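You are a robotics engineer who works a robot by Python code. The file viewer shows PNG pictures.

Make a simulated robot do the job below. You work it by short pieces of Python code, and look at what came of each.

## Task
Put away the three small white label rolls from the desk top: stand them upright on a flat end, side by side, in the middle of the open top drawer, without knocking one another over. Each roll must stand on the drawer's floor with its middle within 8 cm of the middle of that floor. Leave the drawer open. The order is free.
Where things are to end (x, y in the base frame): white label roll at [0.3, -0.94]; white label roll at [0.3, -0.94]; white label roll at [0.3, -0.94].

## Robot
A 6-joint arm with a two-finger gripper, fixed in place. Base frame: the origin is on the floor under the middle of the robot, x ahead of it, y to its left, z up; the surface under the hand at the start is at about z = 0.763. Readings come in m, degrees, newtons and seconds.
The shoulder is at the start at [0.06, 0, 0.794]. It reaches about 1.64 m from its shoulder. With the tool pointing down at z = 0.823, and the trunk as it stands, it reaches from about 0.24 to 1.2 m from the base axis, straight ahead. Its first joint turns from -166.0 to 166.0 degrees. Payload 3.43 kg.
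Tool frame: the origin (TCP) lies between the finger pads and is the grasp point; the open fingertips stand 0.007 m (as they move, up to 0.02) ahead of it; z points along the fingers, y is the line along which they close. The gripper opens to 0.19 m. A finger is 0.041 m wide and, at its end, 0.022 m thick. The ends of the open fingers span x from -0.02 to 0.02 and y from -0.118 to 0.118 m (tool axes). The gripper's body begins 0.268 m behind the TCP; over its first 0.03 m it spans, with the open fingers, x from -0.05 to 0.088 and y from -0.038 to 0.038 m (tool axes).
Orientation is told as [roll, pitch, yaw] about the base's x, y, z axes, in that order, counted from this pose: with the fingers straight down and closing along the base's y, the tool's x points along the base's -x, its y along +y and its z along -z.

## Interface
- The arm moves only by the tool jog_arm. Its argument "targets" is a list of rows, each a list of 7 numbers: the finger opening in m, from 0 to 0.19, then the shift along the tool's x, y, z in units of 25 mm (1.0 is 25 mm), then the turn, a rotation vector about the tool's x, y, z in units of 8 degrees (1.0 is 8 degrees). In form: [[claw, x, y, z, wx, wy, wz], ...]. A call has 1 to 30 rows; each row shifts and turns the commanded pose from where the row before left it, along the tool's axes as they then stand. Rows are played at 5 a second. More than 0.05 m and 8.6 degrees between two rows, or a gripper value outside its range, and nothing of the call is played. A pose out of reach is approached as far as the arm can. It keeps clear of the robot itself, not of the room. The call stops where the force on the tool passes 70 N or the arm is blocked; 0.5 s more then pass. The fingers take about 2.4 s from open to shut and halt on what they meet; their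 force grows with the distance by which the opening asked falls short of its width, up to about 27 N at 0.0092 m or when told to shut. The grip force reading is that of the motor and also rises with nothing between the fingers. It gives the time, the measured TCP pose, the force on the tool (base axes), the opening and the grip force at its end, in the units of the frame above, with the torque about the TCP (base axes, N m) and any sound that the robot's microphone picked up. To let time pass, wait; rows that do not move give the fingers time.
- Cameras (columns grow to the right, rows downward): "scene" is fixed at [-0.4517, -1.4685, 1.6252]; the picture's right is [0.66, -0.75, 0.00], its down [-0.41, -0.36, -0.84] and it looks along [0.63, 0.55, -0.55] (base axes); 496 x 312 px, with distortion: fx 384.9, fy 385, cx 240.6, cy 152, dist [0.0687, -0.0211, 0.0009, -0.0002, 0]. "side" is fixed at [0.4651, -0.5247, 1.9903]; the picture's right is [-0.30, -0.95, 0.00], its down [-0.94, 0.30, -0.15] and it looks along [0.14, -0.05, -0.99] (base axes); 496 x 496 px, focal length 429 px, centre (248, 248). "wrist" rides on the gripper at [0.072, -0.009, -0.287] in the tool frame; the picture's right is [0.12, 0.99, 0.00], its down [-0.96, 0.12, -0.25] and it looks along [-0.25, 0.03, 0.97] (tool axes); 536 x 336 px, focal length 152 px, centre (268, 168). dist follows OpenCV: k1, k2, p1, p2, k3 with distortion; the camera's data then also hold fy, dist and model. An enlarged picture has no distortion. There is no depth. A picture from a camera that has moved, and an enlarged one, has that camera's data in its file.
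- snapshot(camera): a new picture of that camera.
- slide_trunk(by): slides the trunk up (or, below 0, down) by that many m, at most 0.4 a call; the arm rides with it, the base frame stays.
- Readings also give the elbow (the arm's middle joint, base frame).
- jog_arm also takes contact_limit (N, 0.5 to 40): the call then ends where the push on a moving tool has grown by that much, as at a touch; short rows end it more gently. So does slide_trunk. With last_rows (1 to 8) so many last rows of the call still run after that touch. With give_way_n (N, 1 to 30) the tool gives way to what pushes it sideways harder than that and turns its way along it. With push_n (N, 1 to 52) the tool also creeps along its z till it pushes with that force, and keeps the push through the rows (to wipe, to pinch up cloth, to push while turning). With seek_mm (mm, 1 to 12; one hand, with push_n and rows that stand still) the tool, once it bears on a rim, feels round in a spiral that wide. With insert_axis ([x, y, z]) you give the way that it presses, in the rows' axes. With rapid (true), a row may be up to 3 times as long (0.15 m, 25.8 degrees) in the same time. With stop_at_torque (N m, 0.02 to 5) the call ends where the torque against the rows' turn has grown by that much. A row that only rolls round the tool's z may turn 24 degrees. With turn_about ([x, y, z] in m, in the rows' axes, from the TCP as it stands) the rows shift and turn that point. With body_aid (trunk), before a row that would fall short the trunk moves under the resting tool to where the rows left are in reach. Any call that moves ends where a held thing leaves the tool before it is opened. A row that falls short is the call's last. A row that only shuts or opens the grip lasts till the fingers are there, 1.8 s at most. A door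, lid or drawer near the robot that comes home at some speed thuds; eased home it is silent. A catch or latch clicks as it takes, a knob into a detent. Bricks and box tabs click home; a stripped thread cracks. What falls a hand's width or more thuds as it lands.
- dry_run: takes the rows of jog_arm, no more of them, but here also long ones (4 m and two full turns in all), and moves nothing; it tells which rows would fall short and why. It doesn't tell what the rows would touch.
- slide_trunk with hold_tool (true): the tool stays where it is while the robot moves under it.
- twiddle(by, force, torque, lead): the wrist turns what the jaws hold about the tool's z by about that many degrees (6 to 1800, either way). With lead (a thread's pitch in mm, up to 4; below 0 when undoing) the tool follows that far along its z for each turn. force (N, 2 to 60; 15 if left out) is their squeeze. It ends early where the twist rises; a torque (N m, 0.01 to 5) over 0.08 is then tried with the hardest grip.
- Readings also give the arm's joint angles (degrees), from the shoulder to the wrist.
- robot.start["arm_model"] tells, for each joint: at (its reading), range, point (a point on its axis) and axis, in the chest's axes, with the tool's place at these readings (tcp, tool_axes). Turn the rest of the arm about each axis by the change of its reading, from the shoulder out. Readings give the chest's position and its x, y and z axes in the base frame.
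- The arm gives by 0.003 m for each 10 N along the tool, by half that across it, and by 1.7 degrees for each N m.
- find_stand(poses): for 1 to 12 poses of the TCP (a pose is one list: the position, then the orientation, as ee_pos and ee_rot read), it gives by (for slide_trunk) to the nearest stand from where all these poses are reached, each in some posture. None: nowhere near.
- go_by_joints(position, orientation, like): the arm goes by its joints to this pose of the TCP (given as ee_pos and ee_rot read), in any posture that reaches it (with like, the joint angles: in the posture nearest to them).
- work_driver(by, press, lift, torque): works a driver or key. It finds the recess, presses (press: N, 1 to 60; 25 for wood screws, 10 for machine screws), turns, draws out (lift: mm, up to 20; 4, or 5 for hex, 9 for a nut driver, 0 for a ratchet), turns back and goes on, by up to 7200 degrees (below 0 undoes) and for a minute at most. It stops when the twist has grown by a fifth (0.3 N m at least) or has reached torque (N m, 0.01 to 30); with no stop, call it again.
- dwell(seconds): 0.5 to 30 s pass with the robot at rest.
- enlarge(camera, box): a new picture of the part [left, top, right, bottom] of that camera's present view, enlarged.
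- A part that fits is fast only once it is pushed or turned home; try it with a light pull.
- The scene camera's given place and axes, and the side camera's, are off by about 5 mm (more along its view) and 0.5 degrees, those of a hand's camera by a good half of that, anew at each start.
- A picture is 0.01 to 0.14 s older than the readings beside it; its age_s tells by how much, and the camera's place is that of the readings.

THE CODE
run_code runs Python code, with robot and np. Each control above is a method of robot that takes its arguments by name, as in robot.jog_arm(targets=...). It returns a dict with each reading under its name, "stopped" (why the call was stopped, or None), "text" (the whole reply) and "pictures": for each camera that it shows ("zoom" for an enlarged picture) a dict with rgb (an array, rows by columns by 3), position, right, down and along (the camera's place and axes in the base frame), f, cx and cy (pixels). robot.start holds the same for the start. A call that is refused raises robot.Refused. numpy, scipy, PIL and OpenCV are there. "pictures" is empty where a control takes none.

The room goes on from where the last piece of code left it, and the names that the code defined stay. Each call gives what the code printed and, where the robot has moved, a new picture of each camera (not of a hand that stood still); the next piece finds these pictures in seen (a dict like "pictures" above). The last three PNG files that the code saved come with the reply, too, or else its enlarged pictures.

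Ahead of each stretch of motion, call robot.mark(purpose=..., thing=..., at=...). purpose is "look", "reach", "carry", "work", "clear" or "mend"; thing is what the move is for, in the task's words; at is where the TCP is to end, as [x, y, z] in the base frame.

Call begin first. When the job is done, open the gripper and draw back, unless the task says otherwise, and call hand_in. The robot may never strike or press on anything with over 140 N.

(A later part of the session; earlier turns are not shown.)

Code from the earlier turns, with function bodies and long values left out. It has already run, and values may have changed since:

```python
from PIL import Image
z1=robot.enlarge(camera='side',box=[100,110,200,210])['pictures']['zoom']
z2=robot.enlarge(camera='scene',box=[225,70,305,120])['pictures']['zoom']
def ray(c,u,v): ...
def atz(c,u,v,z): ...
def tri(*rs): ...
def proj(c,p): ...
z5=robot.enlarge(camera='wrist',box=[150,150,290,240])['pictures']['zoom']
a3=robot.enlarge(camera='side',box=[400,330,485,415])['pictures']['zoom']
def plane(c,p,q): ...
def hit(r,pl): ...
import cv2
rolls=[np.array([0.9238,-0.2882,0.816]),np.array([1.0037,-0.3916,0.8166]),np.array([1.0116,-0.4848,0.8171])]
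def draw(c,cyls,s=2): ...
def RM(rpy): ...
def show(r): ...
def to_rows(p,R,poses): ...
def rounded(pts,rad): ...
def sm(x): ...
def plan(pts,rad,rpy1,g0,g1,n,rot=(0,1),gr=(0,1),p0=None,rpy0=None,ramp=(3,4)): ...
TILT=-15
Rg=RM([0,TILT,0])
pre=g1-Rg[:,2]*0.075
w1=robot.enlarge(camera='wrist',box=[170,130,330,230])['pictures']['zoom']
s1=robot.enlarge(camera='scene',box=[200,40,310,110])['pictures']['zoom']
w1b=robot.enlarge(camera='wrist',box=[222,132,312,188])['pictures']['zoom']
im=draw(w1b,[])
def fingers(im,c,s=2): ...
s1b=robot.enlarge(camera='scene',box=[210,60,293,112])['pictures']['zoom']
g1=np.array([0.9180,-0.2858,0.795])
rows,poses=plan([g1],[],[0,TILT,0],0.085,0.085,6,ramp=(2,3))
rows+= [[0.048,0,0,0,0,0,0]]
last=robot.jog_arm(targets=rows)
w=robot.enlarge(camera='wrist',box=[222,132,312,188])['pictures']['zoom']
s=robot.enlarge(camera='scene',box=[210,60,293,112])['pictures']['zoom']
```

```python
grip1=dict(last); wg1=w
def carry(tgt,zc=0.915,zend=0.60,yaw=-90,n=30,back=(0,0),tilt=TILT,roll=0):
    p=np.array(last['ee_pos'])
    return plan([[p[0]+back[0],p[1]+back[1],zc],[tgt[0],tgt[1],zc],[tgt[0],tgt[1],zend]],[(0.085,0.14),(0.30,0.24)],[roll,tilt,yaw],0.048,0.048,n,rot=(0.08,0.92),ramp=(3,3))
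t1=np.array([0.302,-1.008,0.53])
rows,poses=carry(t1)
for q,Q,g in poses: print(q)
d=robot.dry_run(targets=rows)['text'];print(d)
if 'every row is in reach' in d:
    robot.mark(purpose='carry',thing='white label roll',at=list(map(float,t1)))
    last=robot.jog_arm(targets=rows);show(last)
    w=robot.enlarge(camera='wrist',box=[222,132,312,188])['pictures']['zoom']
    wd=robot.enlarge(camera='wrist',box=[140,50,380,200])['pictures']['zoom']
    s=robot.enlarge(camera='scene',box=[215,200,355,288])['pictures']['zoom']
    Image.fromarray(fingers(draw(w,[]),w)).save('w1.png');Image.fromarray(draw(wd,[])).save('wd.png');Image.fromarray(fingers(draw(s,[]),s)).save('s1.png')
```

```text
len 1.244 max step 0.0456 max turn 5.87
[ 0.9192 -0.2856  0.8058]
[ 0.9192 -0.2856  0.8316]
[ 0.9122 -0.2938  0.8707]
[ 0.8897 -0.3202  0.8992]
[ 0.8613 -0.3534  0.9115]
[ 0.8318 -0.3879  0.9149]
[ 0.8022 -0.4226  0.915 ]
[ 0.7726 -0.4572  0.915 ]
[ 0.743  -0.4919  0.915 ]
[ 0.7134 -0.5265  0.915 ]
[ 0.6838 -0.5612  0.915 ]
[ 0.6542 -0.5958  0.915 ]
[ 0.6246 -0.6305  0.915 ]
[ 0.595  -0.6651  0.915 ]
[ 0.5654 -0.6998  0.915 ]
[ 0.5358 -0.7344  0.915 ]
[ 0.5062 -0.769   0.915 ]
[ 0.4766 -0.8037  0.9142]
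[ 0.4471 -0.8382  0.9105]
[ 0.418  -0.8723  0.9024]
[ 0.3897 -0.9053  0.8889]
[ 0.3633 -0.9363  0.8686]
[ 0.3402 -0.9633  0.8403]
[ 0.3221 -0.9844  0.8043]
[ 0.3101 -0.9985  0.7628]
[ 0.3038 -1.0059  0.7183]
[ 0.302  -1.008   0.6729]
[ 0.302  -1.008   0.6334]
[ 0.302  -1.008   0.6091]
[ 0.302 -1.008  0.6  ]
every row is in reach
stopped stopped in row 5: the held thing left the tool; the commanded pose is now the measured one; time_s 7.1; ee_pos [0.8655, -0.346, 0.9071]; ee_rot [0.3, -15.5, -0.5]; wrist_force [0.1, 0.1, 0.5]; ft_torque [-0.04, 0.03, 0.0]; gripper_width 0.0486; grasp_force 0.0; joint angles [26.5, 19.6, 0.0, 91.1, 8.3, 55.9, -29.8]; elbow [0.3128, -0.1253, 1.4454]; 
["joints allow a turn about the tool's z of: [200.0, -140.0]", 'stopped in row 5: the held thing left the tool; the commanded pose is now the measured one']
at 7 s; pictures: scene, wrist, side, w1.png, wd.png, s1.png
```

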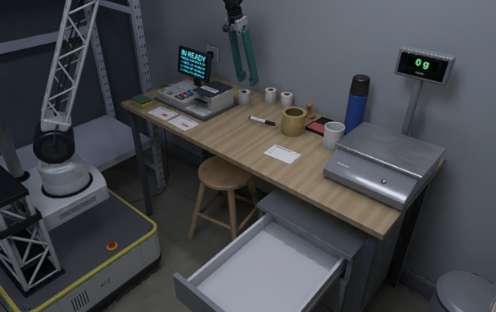

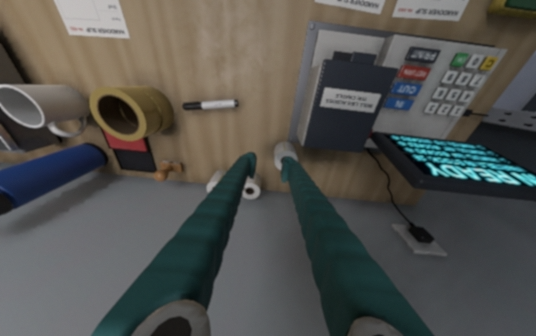

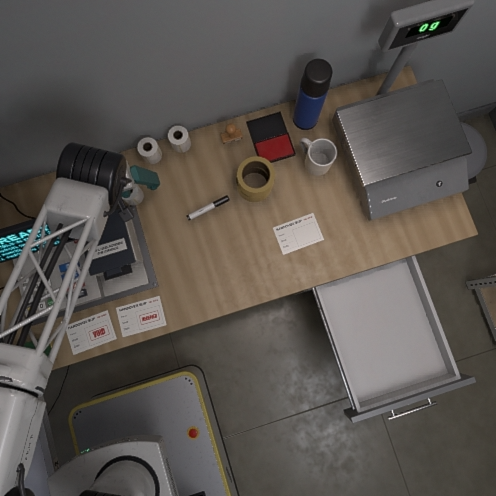

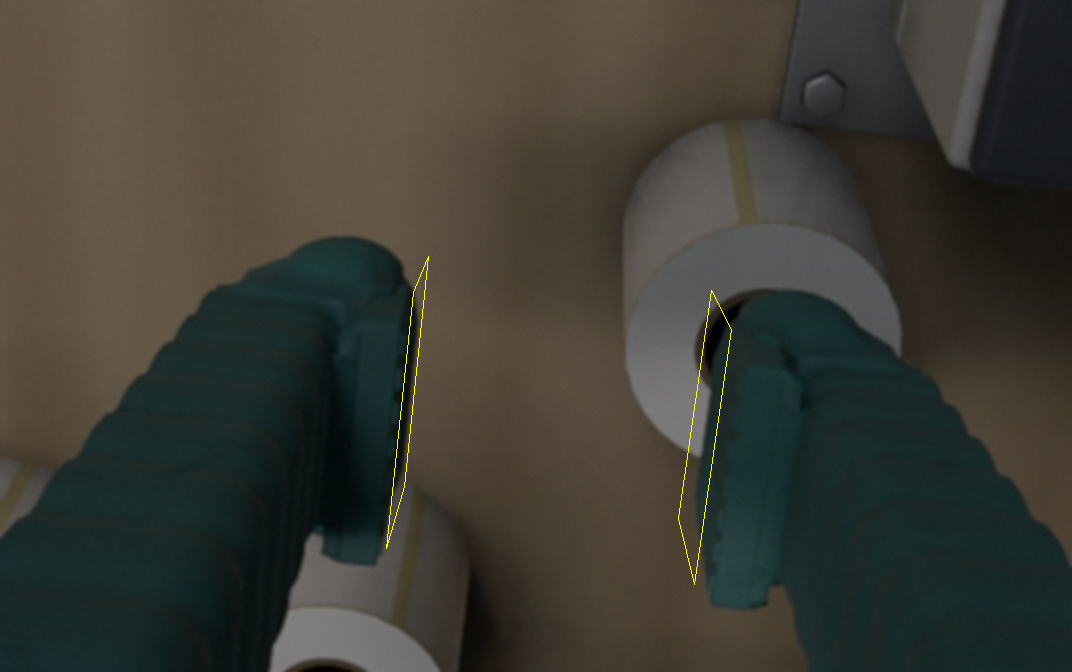

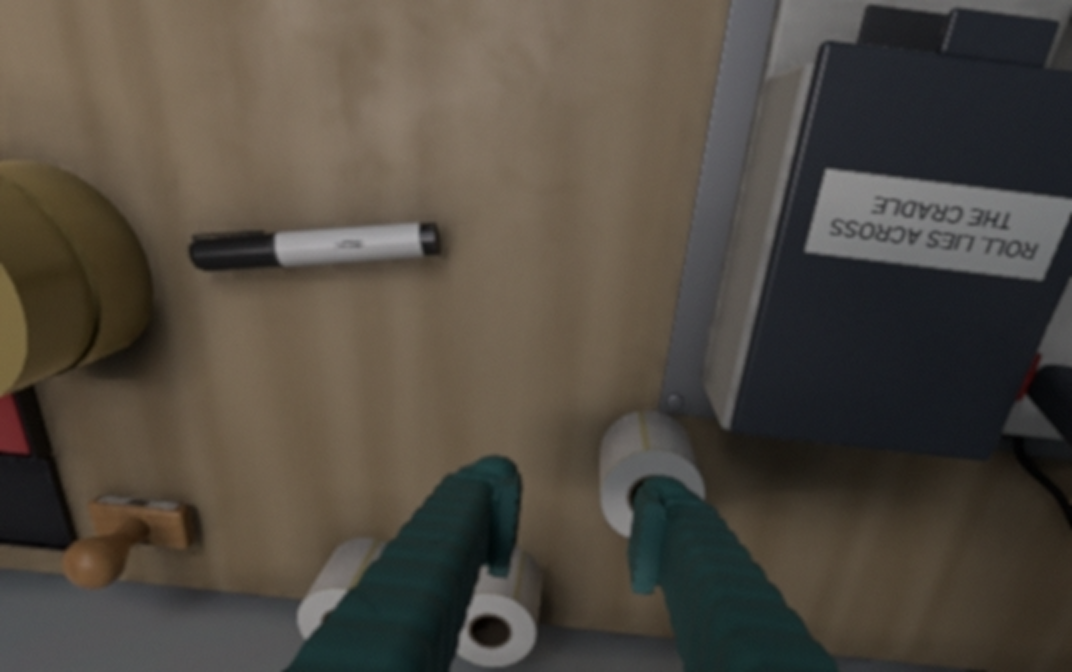

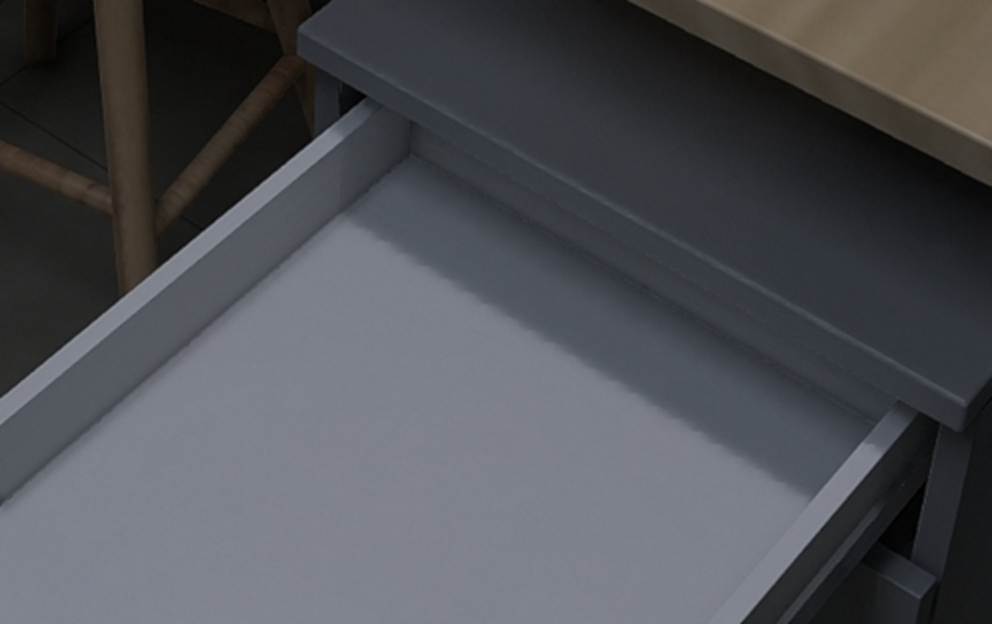

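```python
wl=w
s2=robot.enlarge(camera='scene',box=[225,70,305,120])['pictures']['zoom']
t2=robot.enlarge(camera='side',box=[90,135,175,220])['pictures']['zoom']
Image.fromarray(fingers(draw(s2,[(p,0.0285,0.061) for p in rolls]),s2)).save('s1.png')
Image.fromarray(fingers(draw(t2,[(p,0.0285,0.061) for p in rolls]),t2)).save('t1.png')
print('plate corner',tri(ray(wg1,517/2,16/2),ray(wl,779/2,121/2),ray(w1,652/2,6/2)))
print('roll1 old top',tri(ray(wg1,554.5/2,507/2),ray(w1b,570/2,378/2),ray(z5,281,206)))
print('roll2 top',tri(ray(wd,490/2,631/2),ray(z1,236,183.5),ray(z2,283.5,122)))
for z in (0.812,0.816,0.82,0.824):
    print(z,atz(wg1,554.5/2,507/2,z),np.linalg.norm(atz(wg1,362/2,495/2,z)-atz(wg1,750/2,495/2,z)),np.linalg.norm(atz(w1b,416/2,373/2,z)-atz(w1b,726/2,373/2,z)),np.linalg.norm(atz(wl,626/2,343/2,z)-atz(wl,903/2,343/2,z)),atz(wl,763/2,348/2,z),atz(wd,245,315.5,z))
```

```text
plate corner (array([ 0.8614, -0.2979,  0.7631]), [np.float64(0.00047318491346929), np.float64(6.946532549012314e-05), np.float64(0.0005280009874317936)])
roll1 old top (array([ 0.9139, -0.2841,  0.8303]), [np.float64(0.0010223597401007444), np.float64(0.0007414036802936006), np.float64(0.0012853786833975775)])
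roll2 top (array([ 1.0048, -0.3902,  0.8152]), [np.float64(0.0014789055239401347), np.float64(0.001372863735850732), np.float64(0.0006371027820097282)])
0.812 [ 0.9241 -0.2827  0.812 ] 0.06079925977052874 0.06002545935610174 0.06023994192375841 [ 0.8962 -0.2995  0.812 ] [ 1.0069 -0.3891  0.812 ]
0.816 [ 0.9217 -0.2829  0.816 ] 0.05979968295555906 0.05925565545284944 0.059562708175318245 [ 0.8942 -0.3001  0.816 ] [ 1.0037 -0.3887  0.816 ]
0.82 [ 0.9192 -0.2831  0.82  ] 0.05880010614058947 0.05848585154959708 0.05888547442687796 [ 0.8923 -0.3007  0.82  ] [ 1.0005 -0.3883  0.82  ]
0.824 [ 0.9168 -0.2833  0.824 ] 0.0578005293256198 0.05771604764634473 0.058208240678437745 [ 0.8903 -0.3013  0.824 ] [ 0.9973 -0.3879  0.824 ]
at 7 s; pictures: s1.png, t1.png
```

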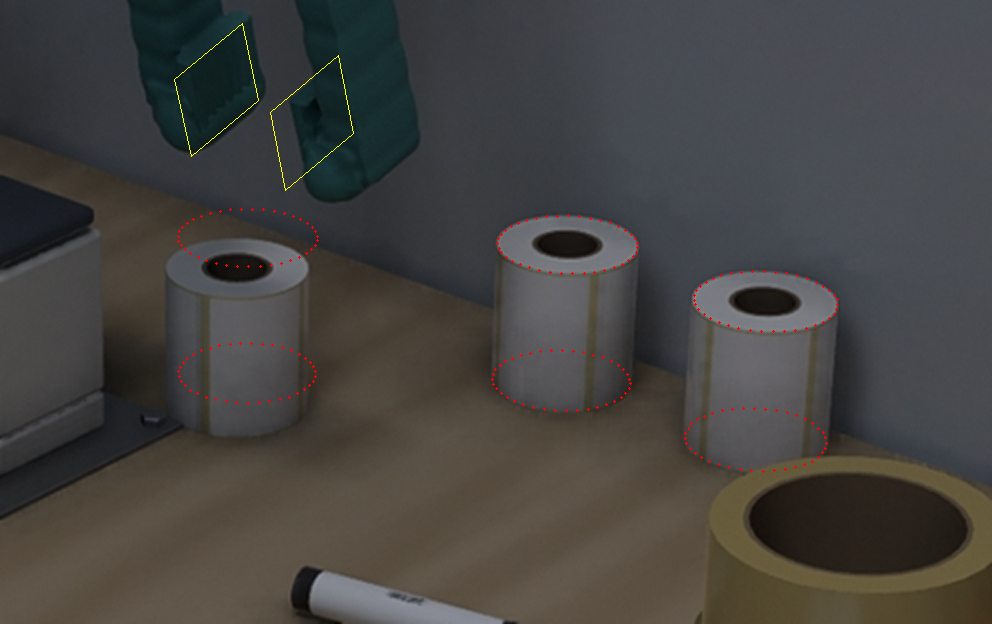

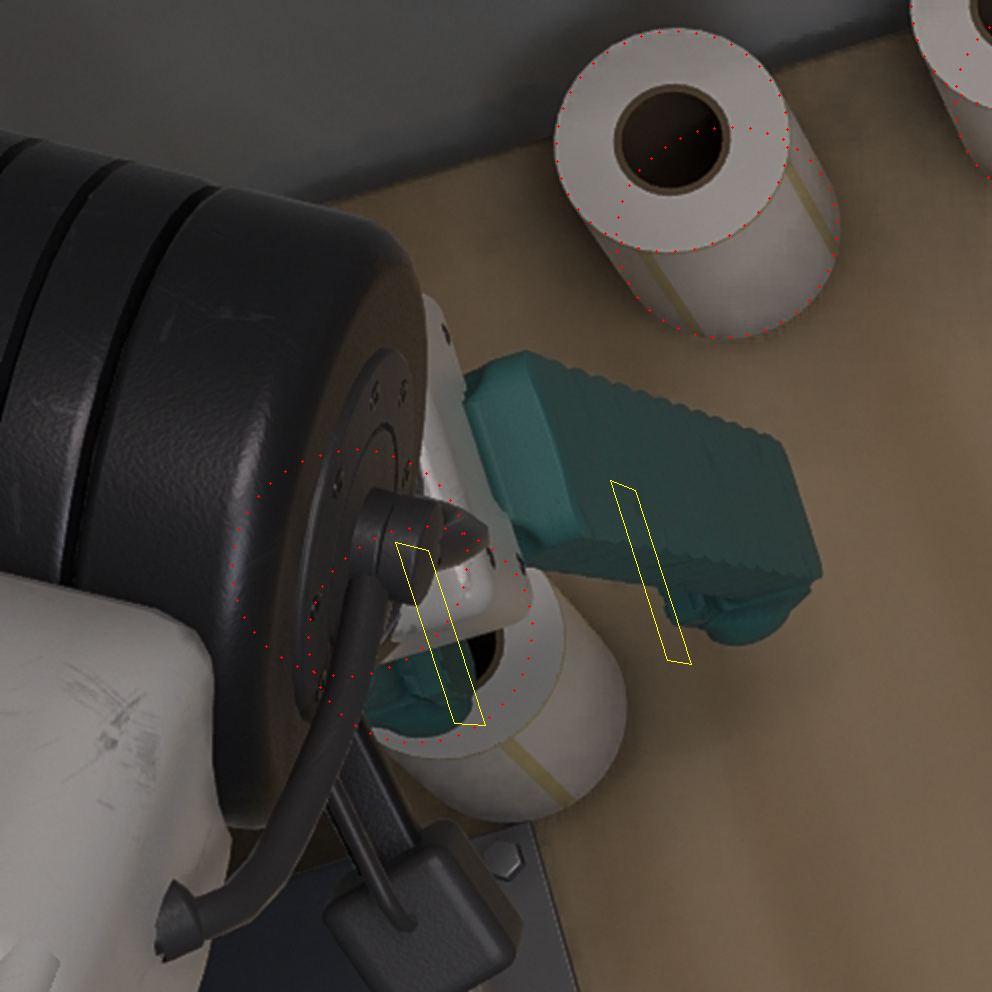

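```python
sh=atz(s2,237/2,267.5/2,0.816)-atz(z2,124,118.5,0.816);print(sh)
g1=np.array([0.9185+sh[0],-0.2852+sh[1],0.785]);print(g1)
robot.mark(purpose='mend',thing='white label roll',at=list(map(float,g1)))
rows,poses=plan([[g1[0],g1[1],0.90],[g1[0],g1[1],0.86]],[(0.04,0.035)],[0,0,0],0.085,0.085,6,rot=(0,1),ramp=(2,2))
last=robot.jog_arm(targets=rows);show(last)
def look(sbox=[215,62,298,114],wbox=[222,132,312,188],cyl=[]):
    global w,s
    w=robot.enlarge(camera='wrist',box=wbox)['pictures']['zoom']
    s=robot.enlarge(camera='scene',box=sbox)['pictures']['zoom']
    Image.fromarray(fingers(draw(w,cyl),w)).save('w1.png');Image.fromarray(fingers(draw(s,cyl),s)).save('s1.png')
look(cyl=[(np.array([g1[0],g1[1],0.821]),0.029,0.061)])
```

```text
[-0.0255 -0.0162  0.    ]
[ 0.893  -0.3014  0.785 ]
len 0.081 max step 0.0187 max turn 5.08
stopped None; time_s 8.7; ee_pos [0.8954, -0.3011, 0.86]; ee_rot [-0.1, 0.1, -0.1]; wrist_force [0.1, 0.0, -0.8]; ft_torque [-0.02, -0.02, 0.0]; gripper_width 0.0844; grasp_force 0.1; joint angles [19.8, 29.2, 0.0, 78.8, -0.2, 72.2, -19.6]; elbow [0.4209, -0.1323, 1.3885]; 
["joints allow a turn about the tool's z of: [190.0, -150.0]"]
at 9 s; pictures: scene, wrist, side, w1.png, s1.png
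```

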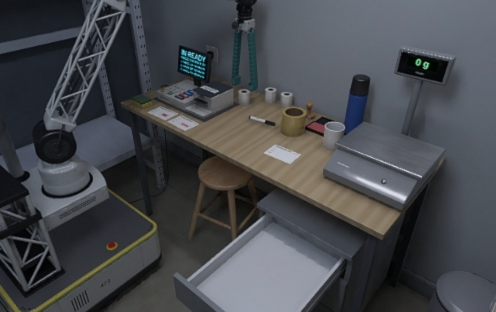

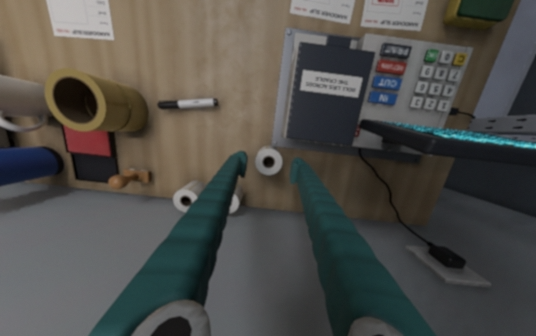

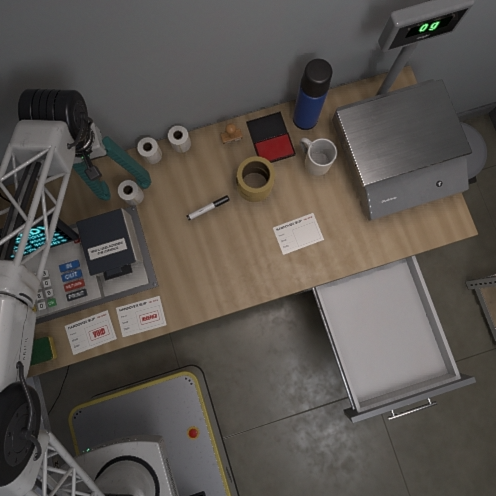

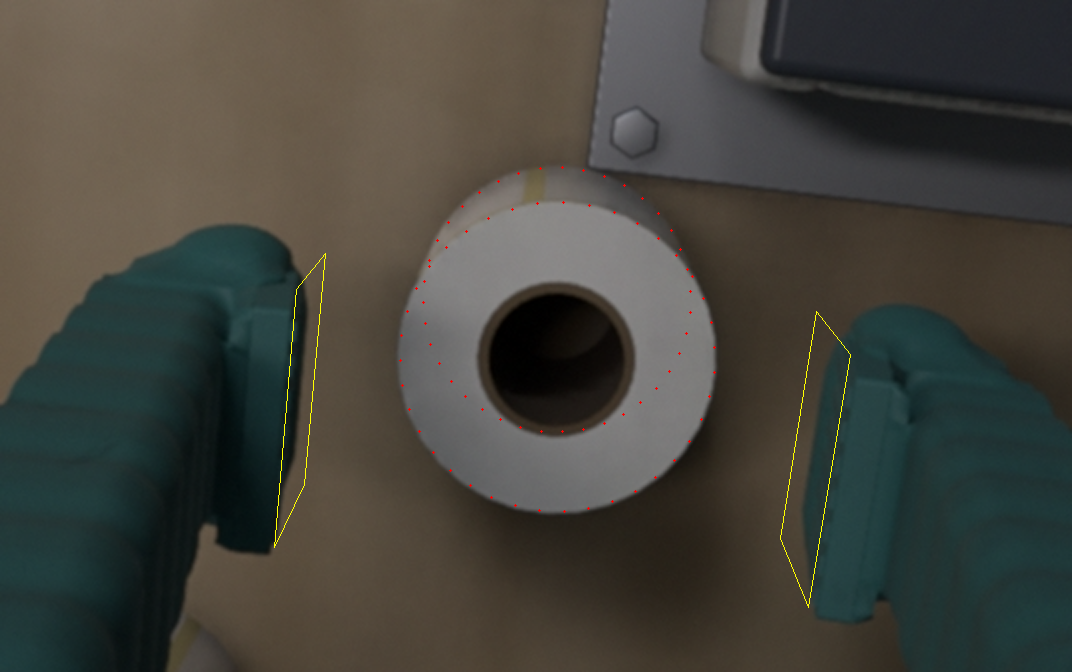

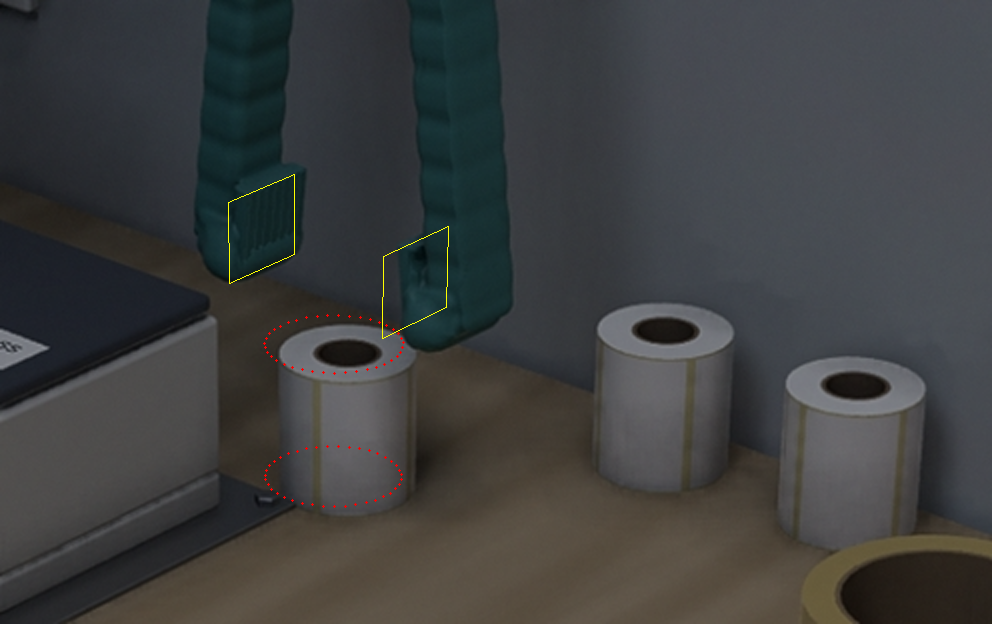

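```python
g1=np.array([0.8915,-0.3013,0.785])
robot.mark(purpose='mend',thing='white label roll',at=list(map(float,g1)))
rows,poses=plan([g1],[],[0,0,0],0.085,0.085,6,ramp=(2,3))
rows+= [[0.0,0,0,0,0,0,0]]
last=robot.jog_arm(targets=rows);show(last)
look(wbox=[218,135,318,198],cyl=[(np.array([0.893,-0.3014,0.821]),0.029,0.061)])
```

```text
len 0.075 max step 0.0198 max turn 0.07
stopped None; time_s 11.6; ee_pos [0.8898, -0.3016, 0.7858]; ee_rot [0.0, 0.1, -0.1]; wrist_force [0.4, 0.7, 0.2]; ft_torque [0.04, 0.03, 0.03]; gripper_width 0.0582; grasp_force 26.4; joint angles [19.9, 30.7, 0.0, 84.8, -0.1, 64.7, -19.7]; elbow [0.437, -0.1427, 1.3787]; 
["joints allow a turn about the tool's z of: [190.0, -150.0]"]
at 12 s; pictures: scene, wrist, side, w1.png, s1.png
```

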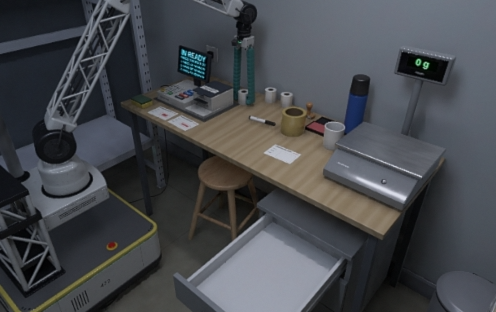

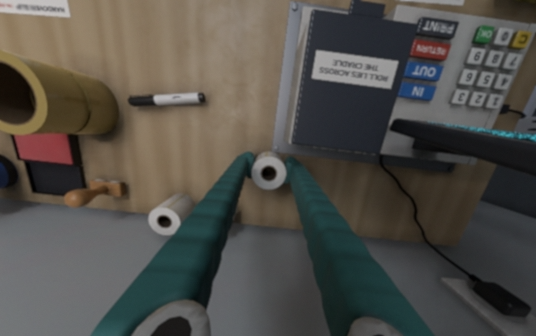

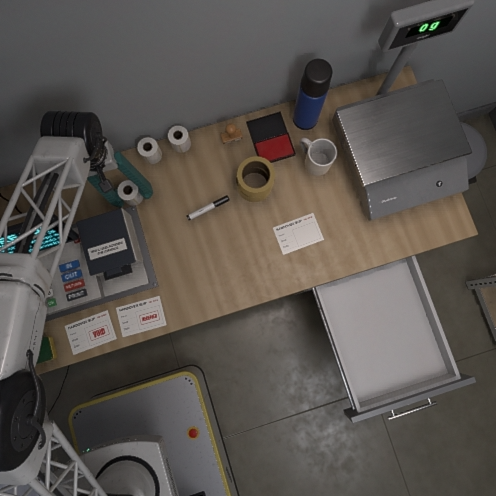

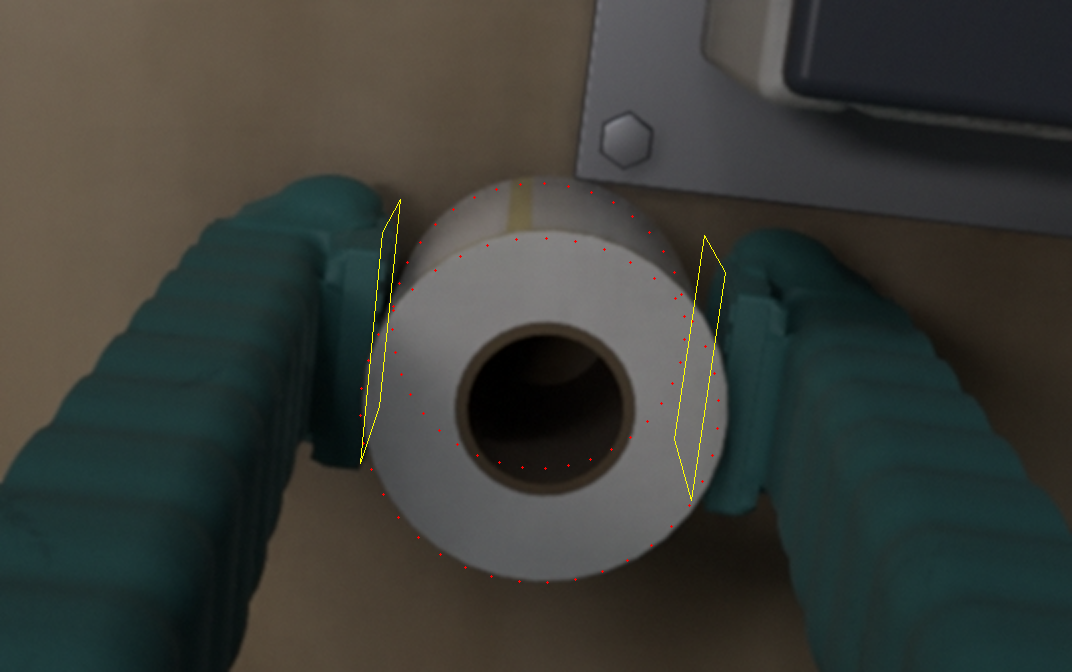

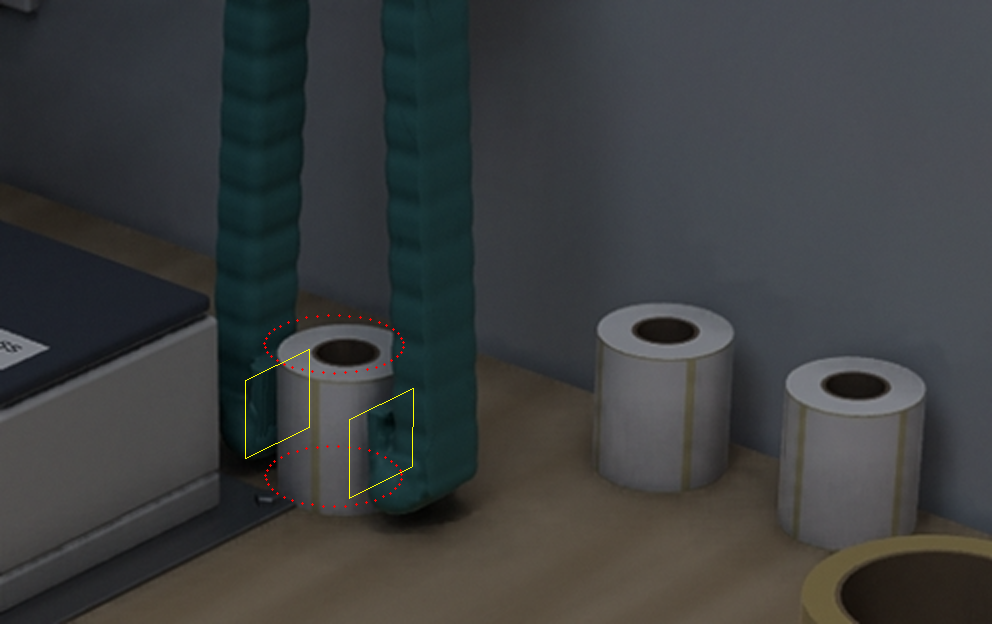

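```python
def core(c):
    # centre and radius of the dark core hole nearest the picture's middle
    g=cv2.GaussianBlur(c['rgb'].astype(np.float32),(0,0),1)
    m=((g[...,2]<55)&(g[...,0]>=g[...,1]-2)).astype(np.uint8)
    n,lab,st,ce=cv2.connectedComponentsWithStats(m)
    out=[(ce[i].round(1).tolist(),round(float(np.sqrt(st[i,4]/np.pi)),1)) for i in range(1,n) if 1500<st[i,4]<12000 and 0.7<st[i,2]/st[i,3]<1.4]
    return out
print(core(w))
robot.mark(purpose='carry',thing='white label roll',at=[0.302,-1.008,0.52])
p=np.array(last['ee_pos'])
rows,poses=plan([p+[0,0,0.03]],[],last['ee_rot'],0,0,5,ramp=(3,2))
last=robot.jog_arm(targets=rows);show(last)
look(wbox=[218,135,318,198]);print(core(w))
```

```text
[([271.9, 204.4], 43.5)]
len 0.030 max step 0.0096 max turn 0.00
stopped None; time_s 13.0; ee_pos [0.8895, -0.3027, 0.8162]; ee_rot [-0.1, 0.1, -0.1]; wrist_force [0.1, 0.3, -1.6]; ft_torque [-0.01, -0.01, 0.01]; gripper_width 0.0582; grasp_force 26.4; joint angles [19.9, 29.8, 0.0, 82.8, -0.2, 67.5, -19.7]; elbow [0.4272, -0.135, 1.3831]; 
["joints allow a turn about the tool's z of: [190.0, -150.0]"]
[([271.9, 204.4], 43.3)]
at 13 s; pictures: scene, wrist, side, w1.png, s1.png
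```

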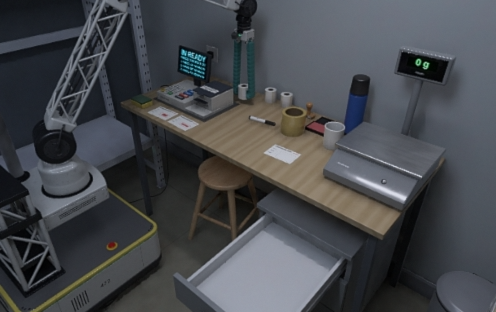

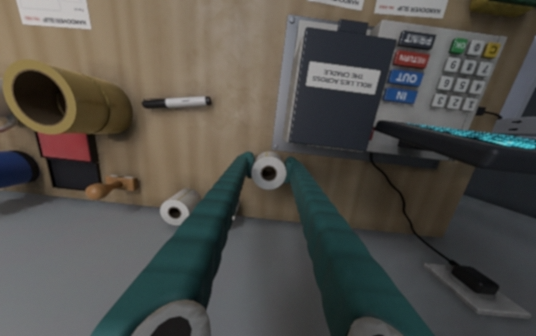

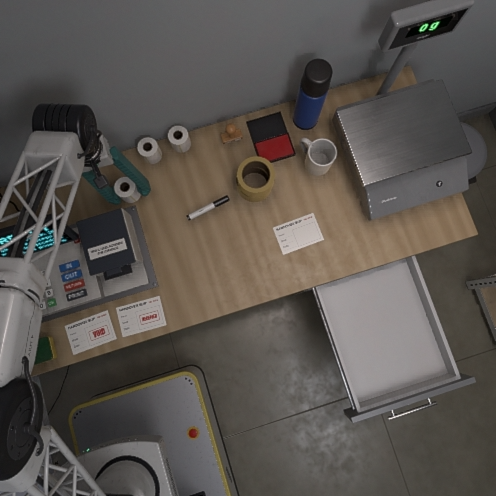

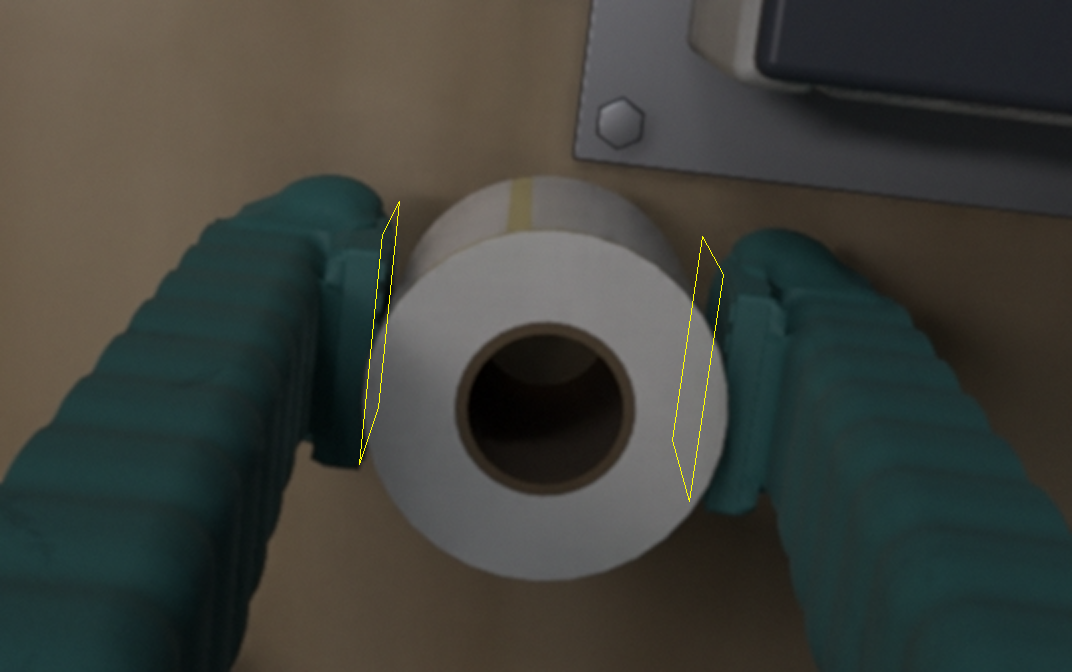

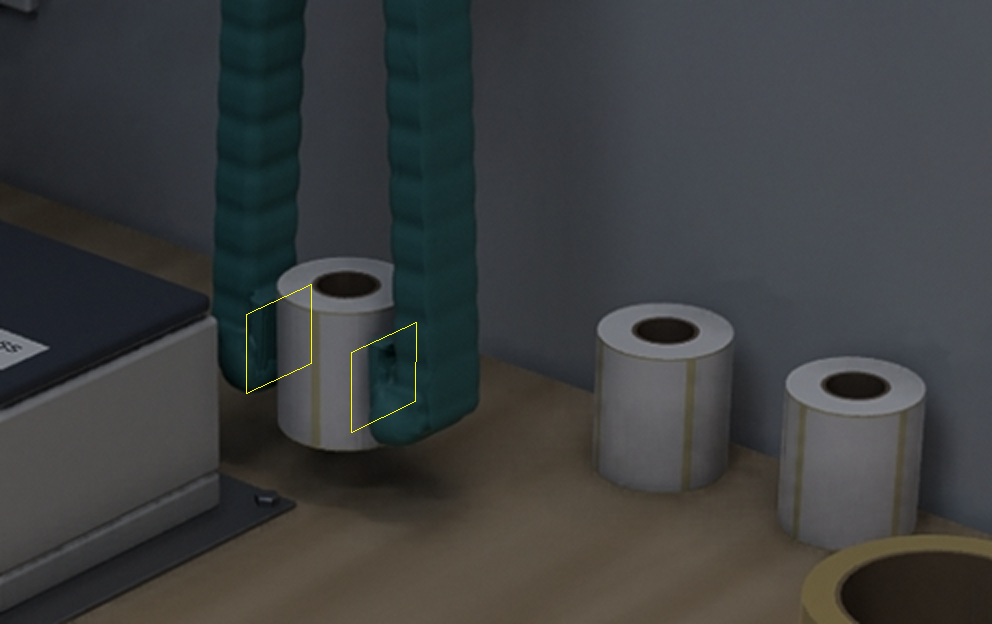

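```python
def carry(tgt,zc=0.915,zend=0.58,yaw=-90,n=30,back=(0,0),tilt=0,roll=0,r0=(0.07,0.14)):
    p=np.array(last['ee_pos'])
    return plan([[p[0]+back[0],p[1]+back[1],zc],[tgt[0],tgt[1],zc-0.03],[tgt[0],tgt[1],zend]],[r0,(0.30,0.24)],[roll,tilt,yaw],0,0,n,rot=(0.08,0.92),ramp=(5,4))
t1=np.array([0.302,-1.008,0.52])
rows,poses=carry(t1,back=(0,-0.015))
for q,Q,g in poses[:8]+poses[16:24]: print(q)
d=robot.dry_run(targets=rows)['text'];print(d)
if 'every row is in reach' in d:
    robot.mark(purpose='carry',thing='white label roll',at=list(map(float,t1)))
    last=robot.jog_arm(targets=rows);show(last)
    look(sbox=[215,200,355,288],wbox=[218,135,318,198]);print(core(w))
    wd=robot.enlarge(camera='wrist',box=[130,60,410,235])['pictures']['zoom']
    Image.fromarray(draw(wd,[])).save('wd.png')
```

```text
len 1.182 max step 0.0458 max turn 6.21
[ 0.8895 -0.3037  0.8225]
[ 0.8895 -0.306   0.8379]
[ 0.8881 -0.3114  0.862 ]
[ 0.8764 -0.3291  0.8878]
[ 0.8521 -0.3603  0.9042]
[ 0.8232 -0.3953  0.9101]
[ 0.7936 -0.4303  0.9101]
[ 0.764  -0.4652  0.9086]
[ 0.4967 -0.7792  0.8949]
[ 0.4671 -0.814   0.8919]
[ 0.4377 -0.8485  0.8854]
[ 0.4089 -0.8824  0.8743]
[ 0.3813 -0.9148  0.8576]
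[ 0.3559 -0.9446  0.8339]
[ 0.3344 -0.97    0.8025]
[ 0.3182 -0.989   0.7642]
every row is in reach
stopped None; time_s 19.5; ee_pos [0.3046, -1.0095, 0.5782]; ee_rot [0.1, 0.2, -89.9]; wrist_force [-1.0, -0.1, -1.0]; ft_torque [0.0, 0.01, -0.03]; gripper_width 0.0582; grasp_force 26.5; joint angles [76.4, 50.1, 0.0, 70.3, 0.1, 59.7, 13.5]; elbow [0.1941, -0.5567, 1.2111]; 
["joints allow a turn about the tool's z of: [160.0, -180.0]"]
[([271.8, 209.4], 39.9)]
at 20 s; pictures: scene, wrist, side, w1.png, s1.png, wd.png
```

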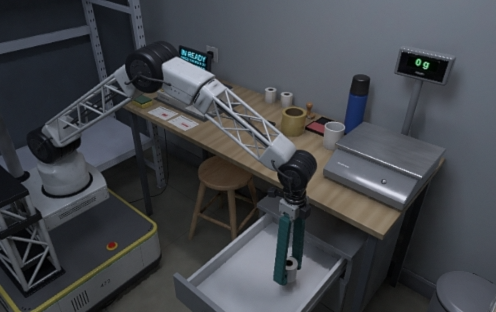

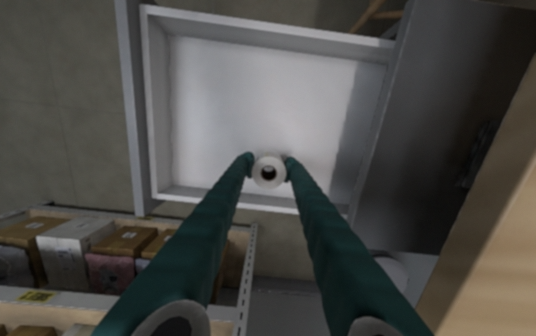

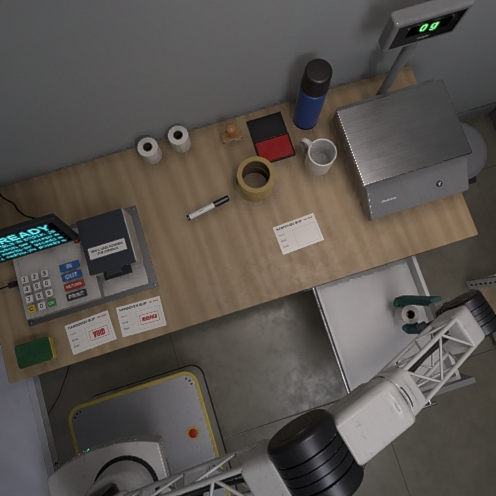

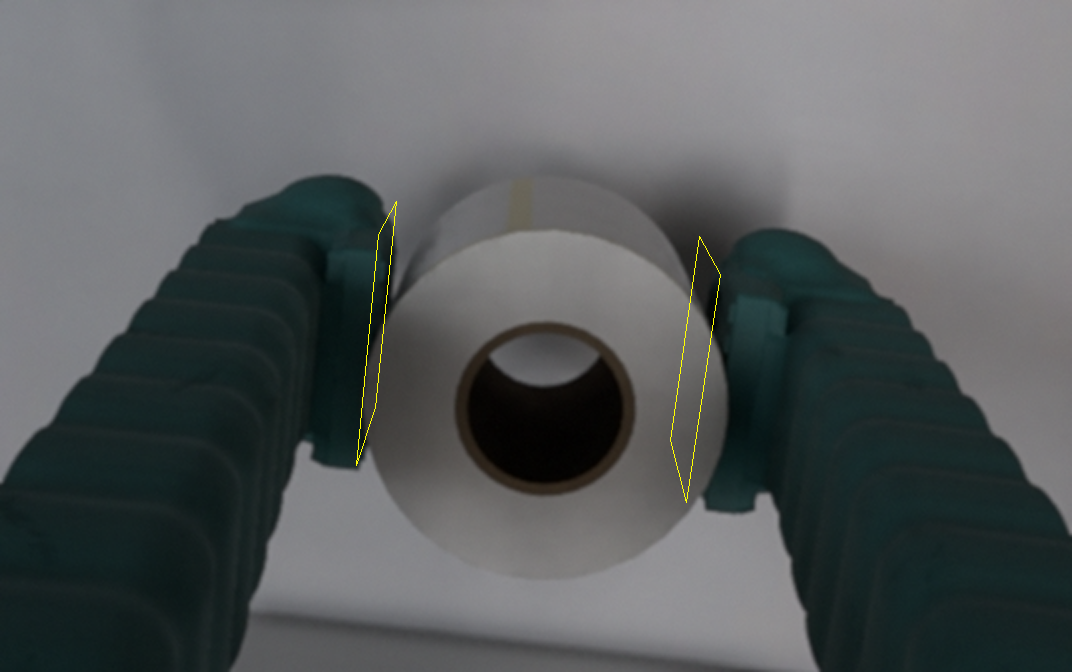

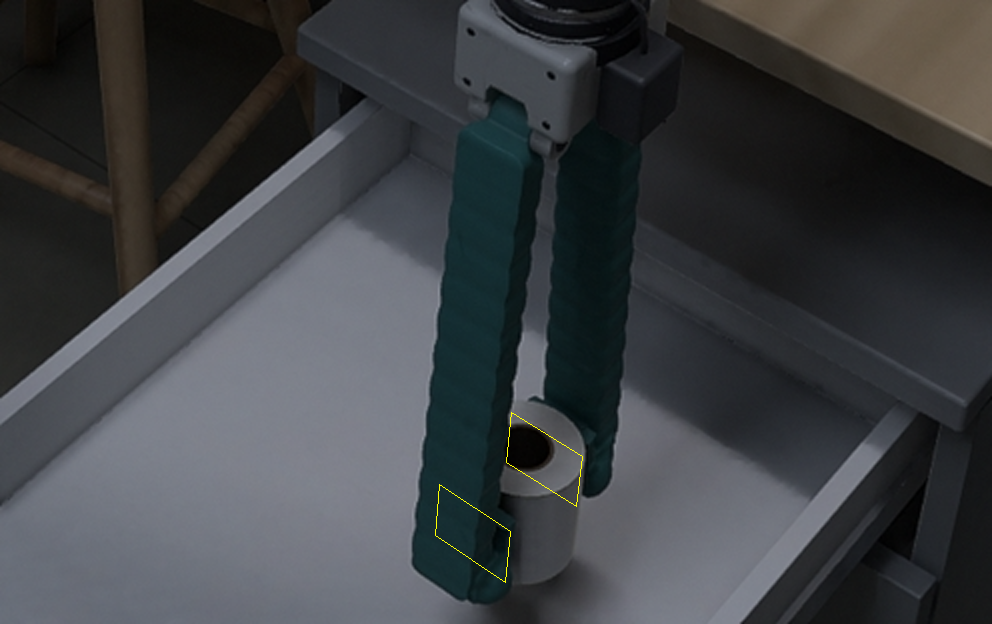

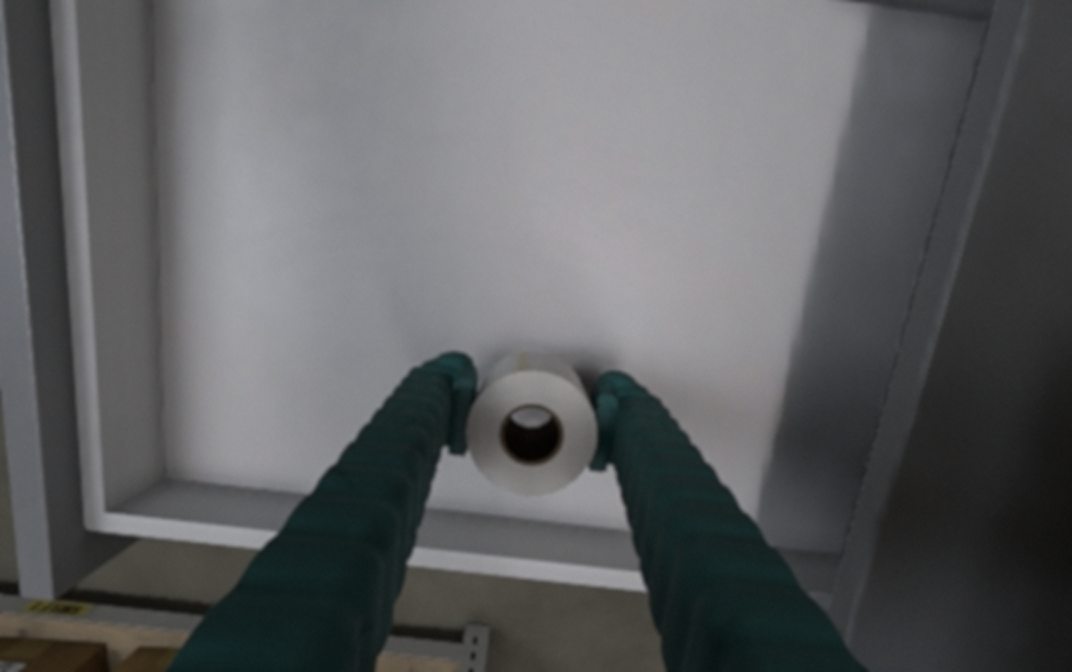

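```python
print('floor corner',tri(ray(wd,165/2,478/2),ray(a3,279,253)))
print('top corner',tri(ray(wd,105/2,513/2),ray(a3,329,268)))
for z in (0.48,0.49,0.5):
    print(z,atz(wd,165/2,478/2,z),atz(wd,840/2,553/2,z),atz(wd,985/2,19/2,z),atz(wd,154/2,5/2,z))
for z in (0.54,0.55,0.56): print(z,atz(wd,105/2,513/2,z),atz(wd,76/2,2/2,z))
print('roll',atz(w,545.5/2,408/2,last['ee_pos'][2]+0.035))
```

```text
floor corner (array([ 0.0759, -1.1022,  0.5055]), [np.float64(0.0022608488761756427), np.float64(0.0022608488761754137)])
top corner (array([ 0.0736, -1.1047,  0.558 ]), [np.float64(0.002756473118626518), np.float64(0.0027564731186265783)])
0.48 [ 0.0606 -1.1112  0.48  ] [ 0.5456 -1.1115  0.48  ] [ 0.5446 -0.7669  0.48  ] [ 0.0634 -0.818   0.48  ]
0.49 [ 0.0667 -1.1067  0.49  ] [ 0.5392 -1.107   0.49  ] [ 0.5382 -0.7713  0.49  ] [ 0.0694 -0.8212  0.49  ]
0.5 [ 0.0727 -1.1022  0.5   ] [ 0.5327 -1.1026  0.5   ] [ 0.5318 -0.7758  0.5   ] [ 0.0754 -0.8243  0.5   ]
0.54 [ 0.0605 -1.1112  0.54  ] [ 0.0616 -0.84    0.54  ]
0.55 [ 0.0677 -1.1059  0.55  ] [ 0.0688 -0.843   0.55  ]
0.56 [ 0.0749 -1.1007  0.56  ] [ 0.0759 -0.8461  0.56  ]
roll [ 0.3064 -1.0111  0.6132]
at 20 s; pictures: none, as the robot has not moved
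```

```python
t1=np.array([0.302,-1.003,0.521])
robot.mark(purpose='carry',thing='white label roll',at=list(map(float,t1)))
rows,poses=plan([[t1[0],t1[1],0.536]],[],[0,0.1,-90],0,0,4,ramp=(2,2))
last=robot.jog_arm(targets=rows);show(last)
def down(n,step=0.0025,lim=2.5):
    global last
    R=RM(last['ee_rot']);d=R.T@np.array([0,0,-step])/0.025
    last=robot.jog_arm(targets=[[0.0,*map(float,d),0,0,0]]*n,contact_limit=lim);show(last)
down(12)
look(sbox=[250,245,333,297],wbox=[218,135,318,198])
```

```text
len 0.043 max step 0.0158 max turn 0.08
stopped None; time_s 20.8; ee_pos [0.3037, -1.0014, 0.5361]; ee_rot [0.1, 0.2, -89.9]; wrist_force [-0.1, -0.4, -1.2]; ft_torque [0.02, 0.01, 0.0]; gripper_width 0.0582; grasp_force 25.8; joint angles [76.4, 51.2, 0.0, 73.0, 0.2, 55.9, 13.4]; elbow [0.1967, -0.5666, 1.2028]; 
["joints allow a turn about the tool's z of: [150.0, -180.0]"]
stopped stopped in row 10: the force on the tool changed by as much as was asked; the commanded pose now lies on the row's line, as far along as the tool got; time_s 23.3; ee_pos [0.3006, -1.0025, 0.5168]; ee_rot [0.1, 0.3, -89.9]; wrist_force [-0.1, 0.3, -1.0]; ft_torque [-0.06, 0.02, 0.0]; gripper_width 0.0582; grasp_force 26.3; joint angles [76.5, 52.1, 0.0, 73.4, 0.1, 54.7, 13.4]; elbow [0.194, -0.5697, 1.1909]; 
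["joints allow a turn about the tool's z of: [150.0, -180.0]", "stopped in row 10: the force on the tool changed by as much as was asked; the commanded pose now lies on the row's line, as far along as the tool got"]
at 23 s; pictures: scene, wrist, side, w1.png, s1.png
```

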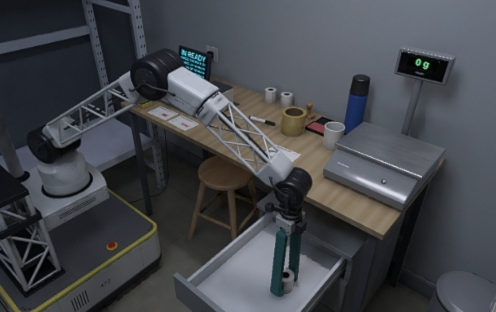

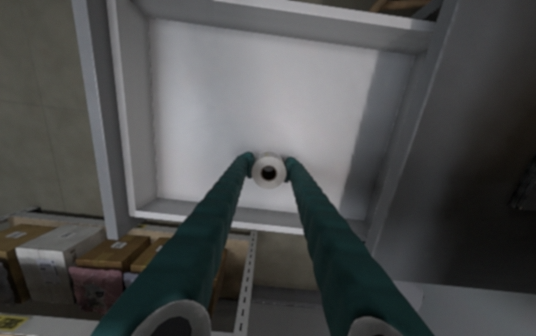

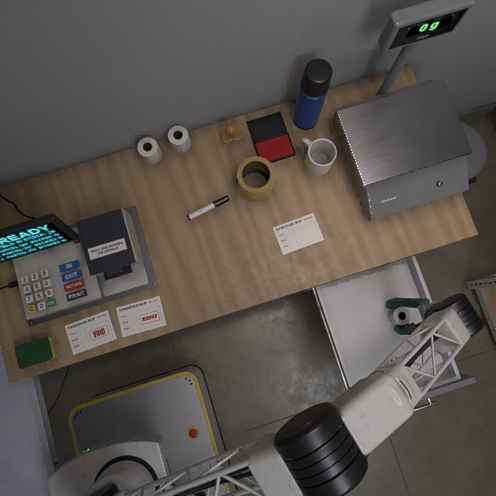

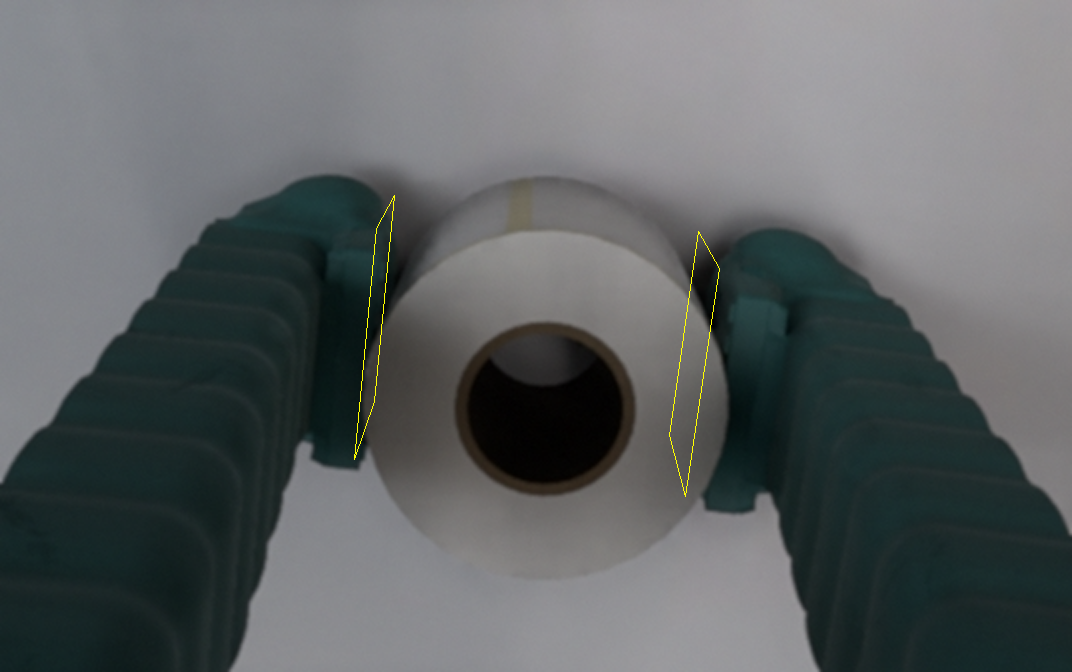

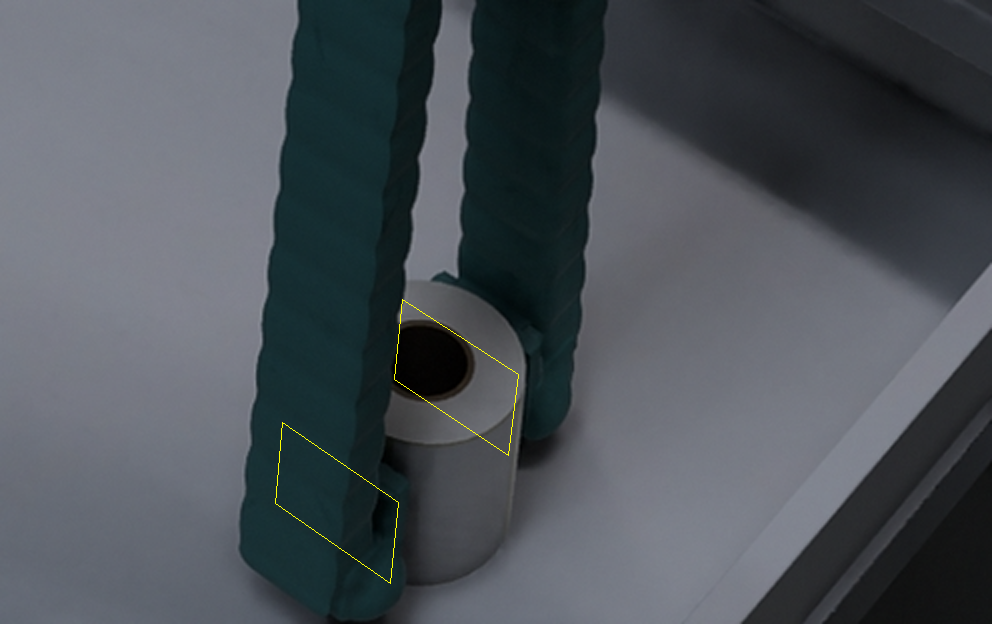

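```python
R=RM(last['ee_rot']);p=np.array(last['ee_pos'])
top=atz(w,545.5/2,408/2,p[2]+0.035);print(top,proj(s,top)*2)
off=proj(s,top)*2-np.array([425,360])
k,e=tri(ray(w,208/2,225/2),ray(s,*((np.array([241,552])+off)/2)));print('knuckle',R.T@(k-p),e,'roll',R.T@(top-p))
t3=robot.enlarge(camera='side',box=[370,275,453,358])['pictures']['zoom']
Image.fromarray(fingers(draw(t3,[]),t3)).save('t1.png')
t4=robot.enlarge(camera='side',box=[122,103,205,186])['pictures']['zoom']
Image.fromarray(draw(t4,[])).save('t2.png')
s4=robot.enlarge(camera='scene',box=[185,35,268,87])['pictures']['zoom']
Image.fromarray(draw(s4,[])).save('s2.png')
```

```text
[ 0.3028 -1.0052  0.5518] [415.7915 358.8888]
knuckle [ 0.0134 -0.0605  0.0018] [np.float64(0.0003360078809762138), np.float64(0.0003360078809761327)] roll [-0.0025  0.0022 -0.035 ]
at 23 s; pictures: t1.png, t2.png, s2.png
```

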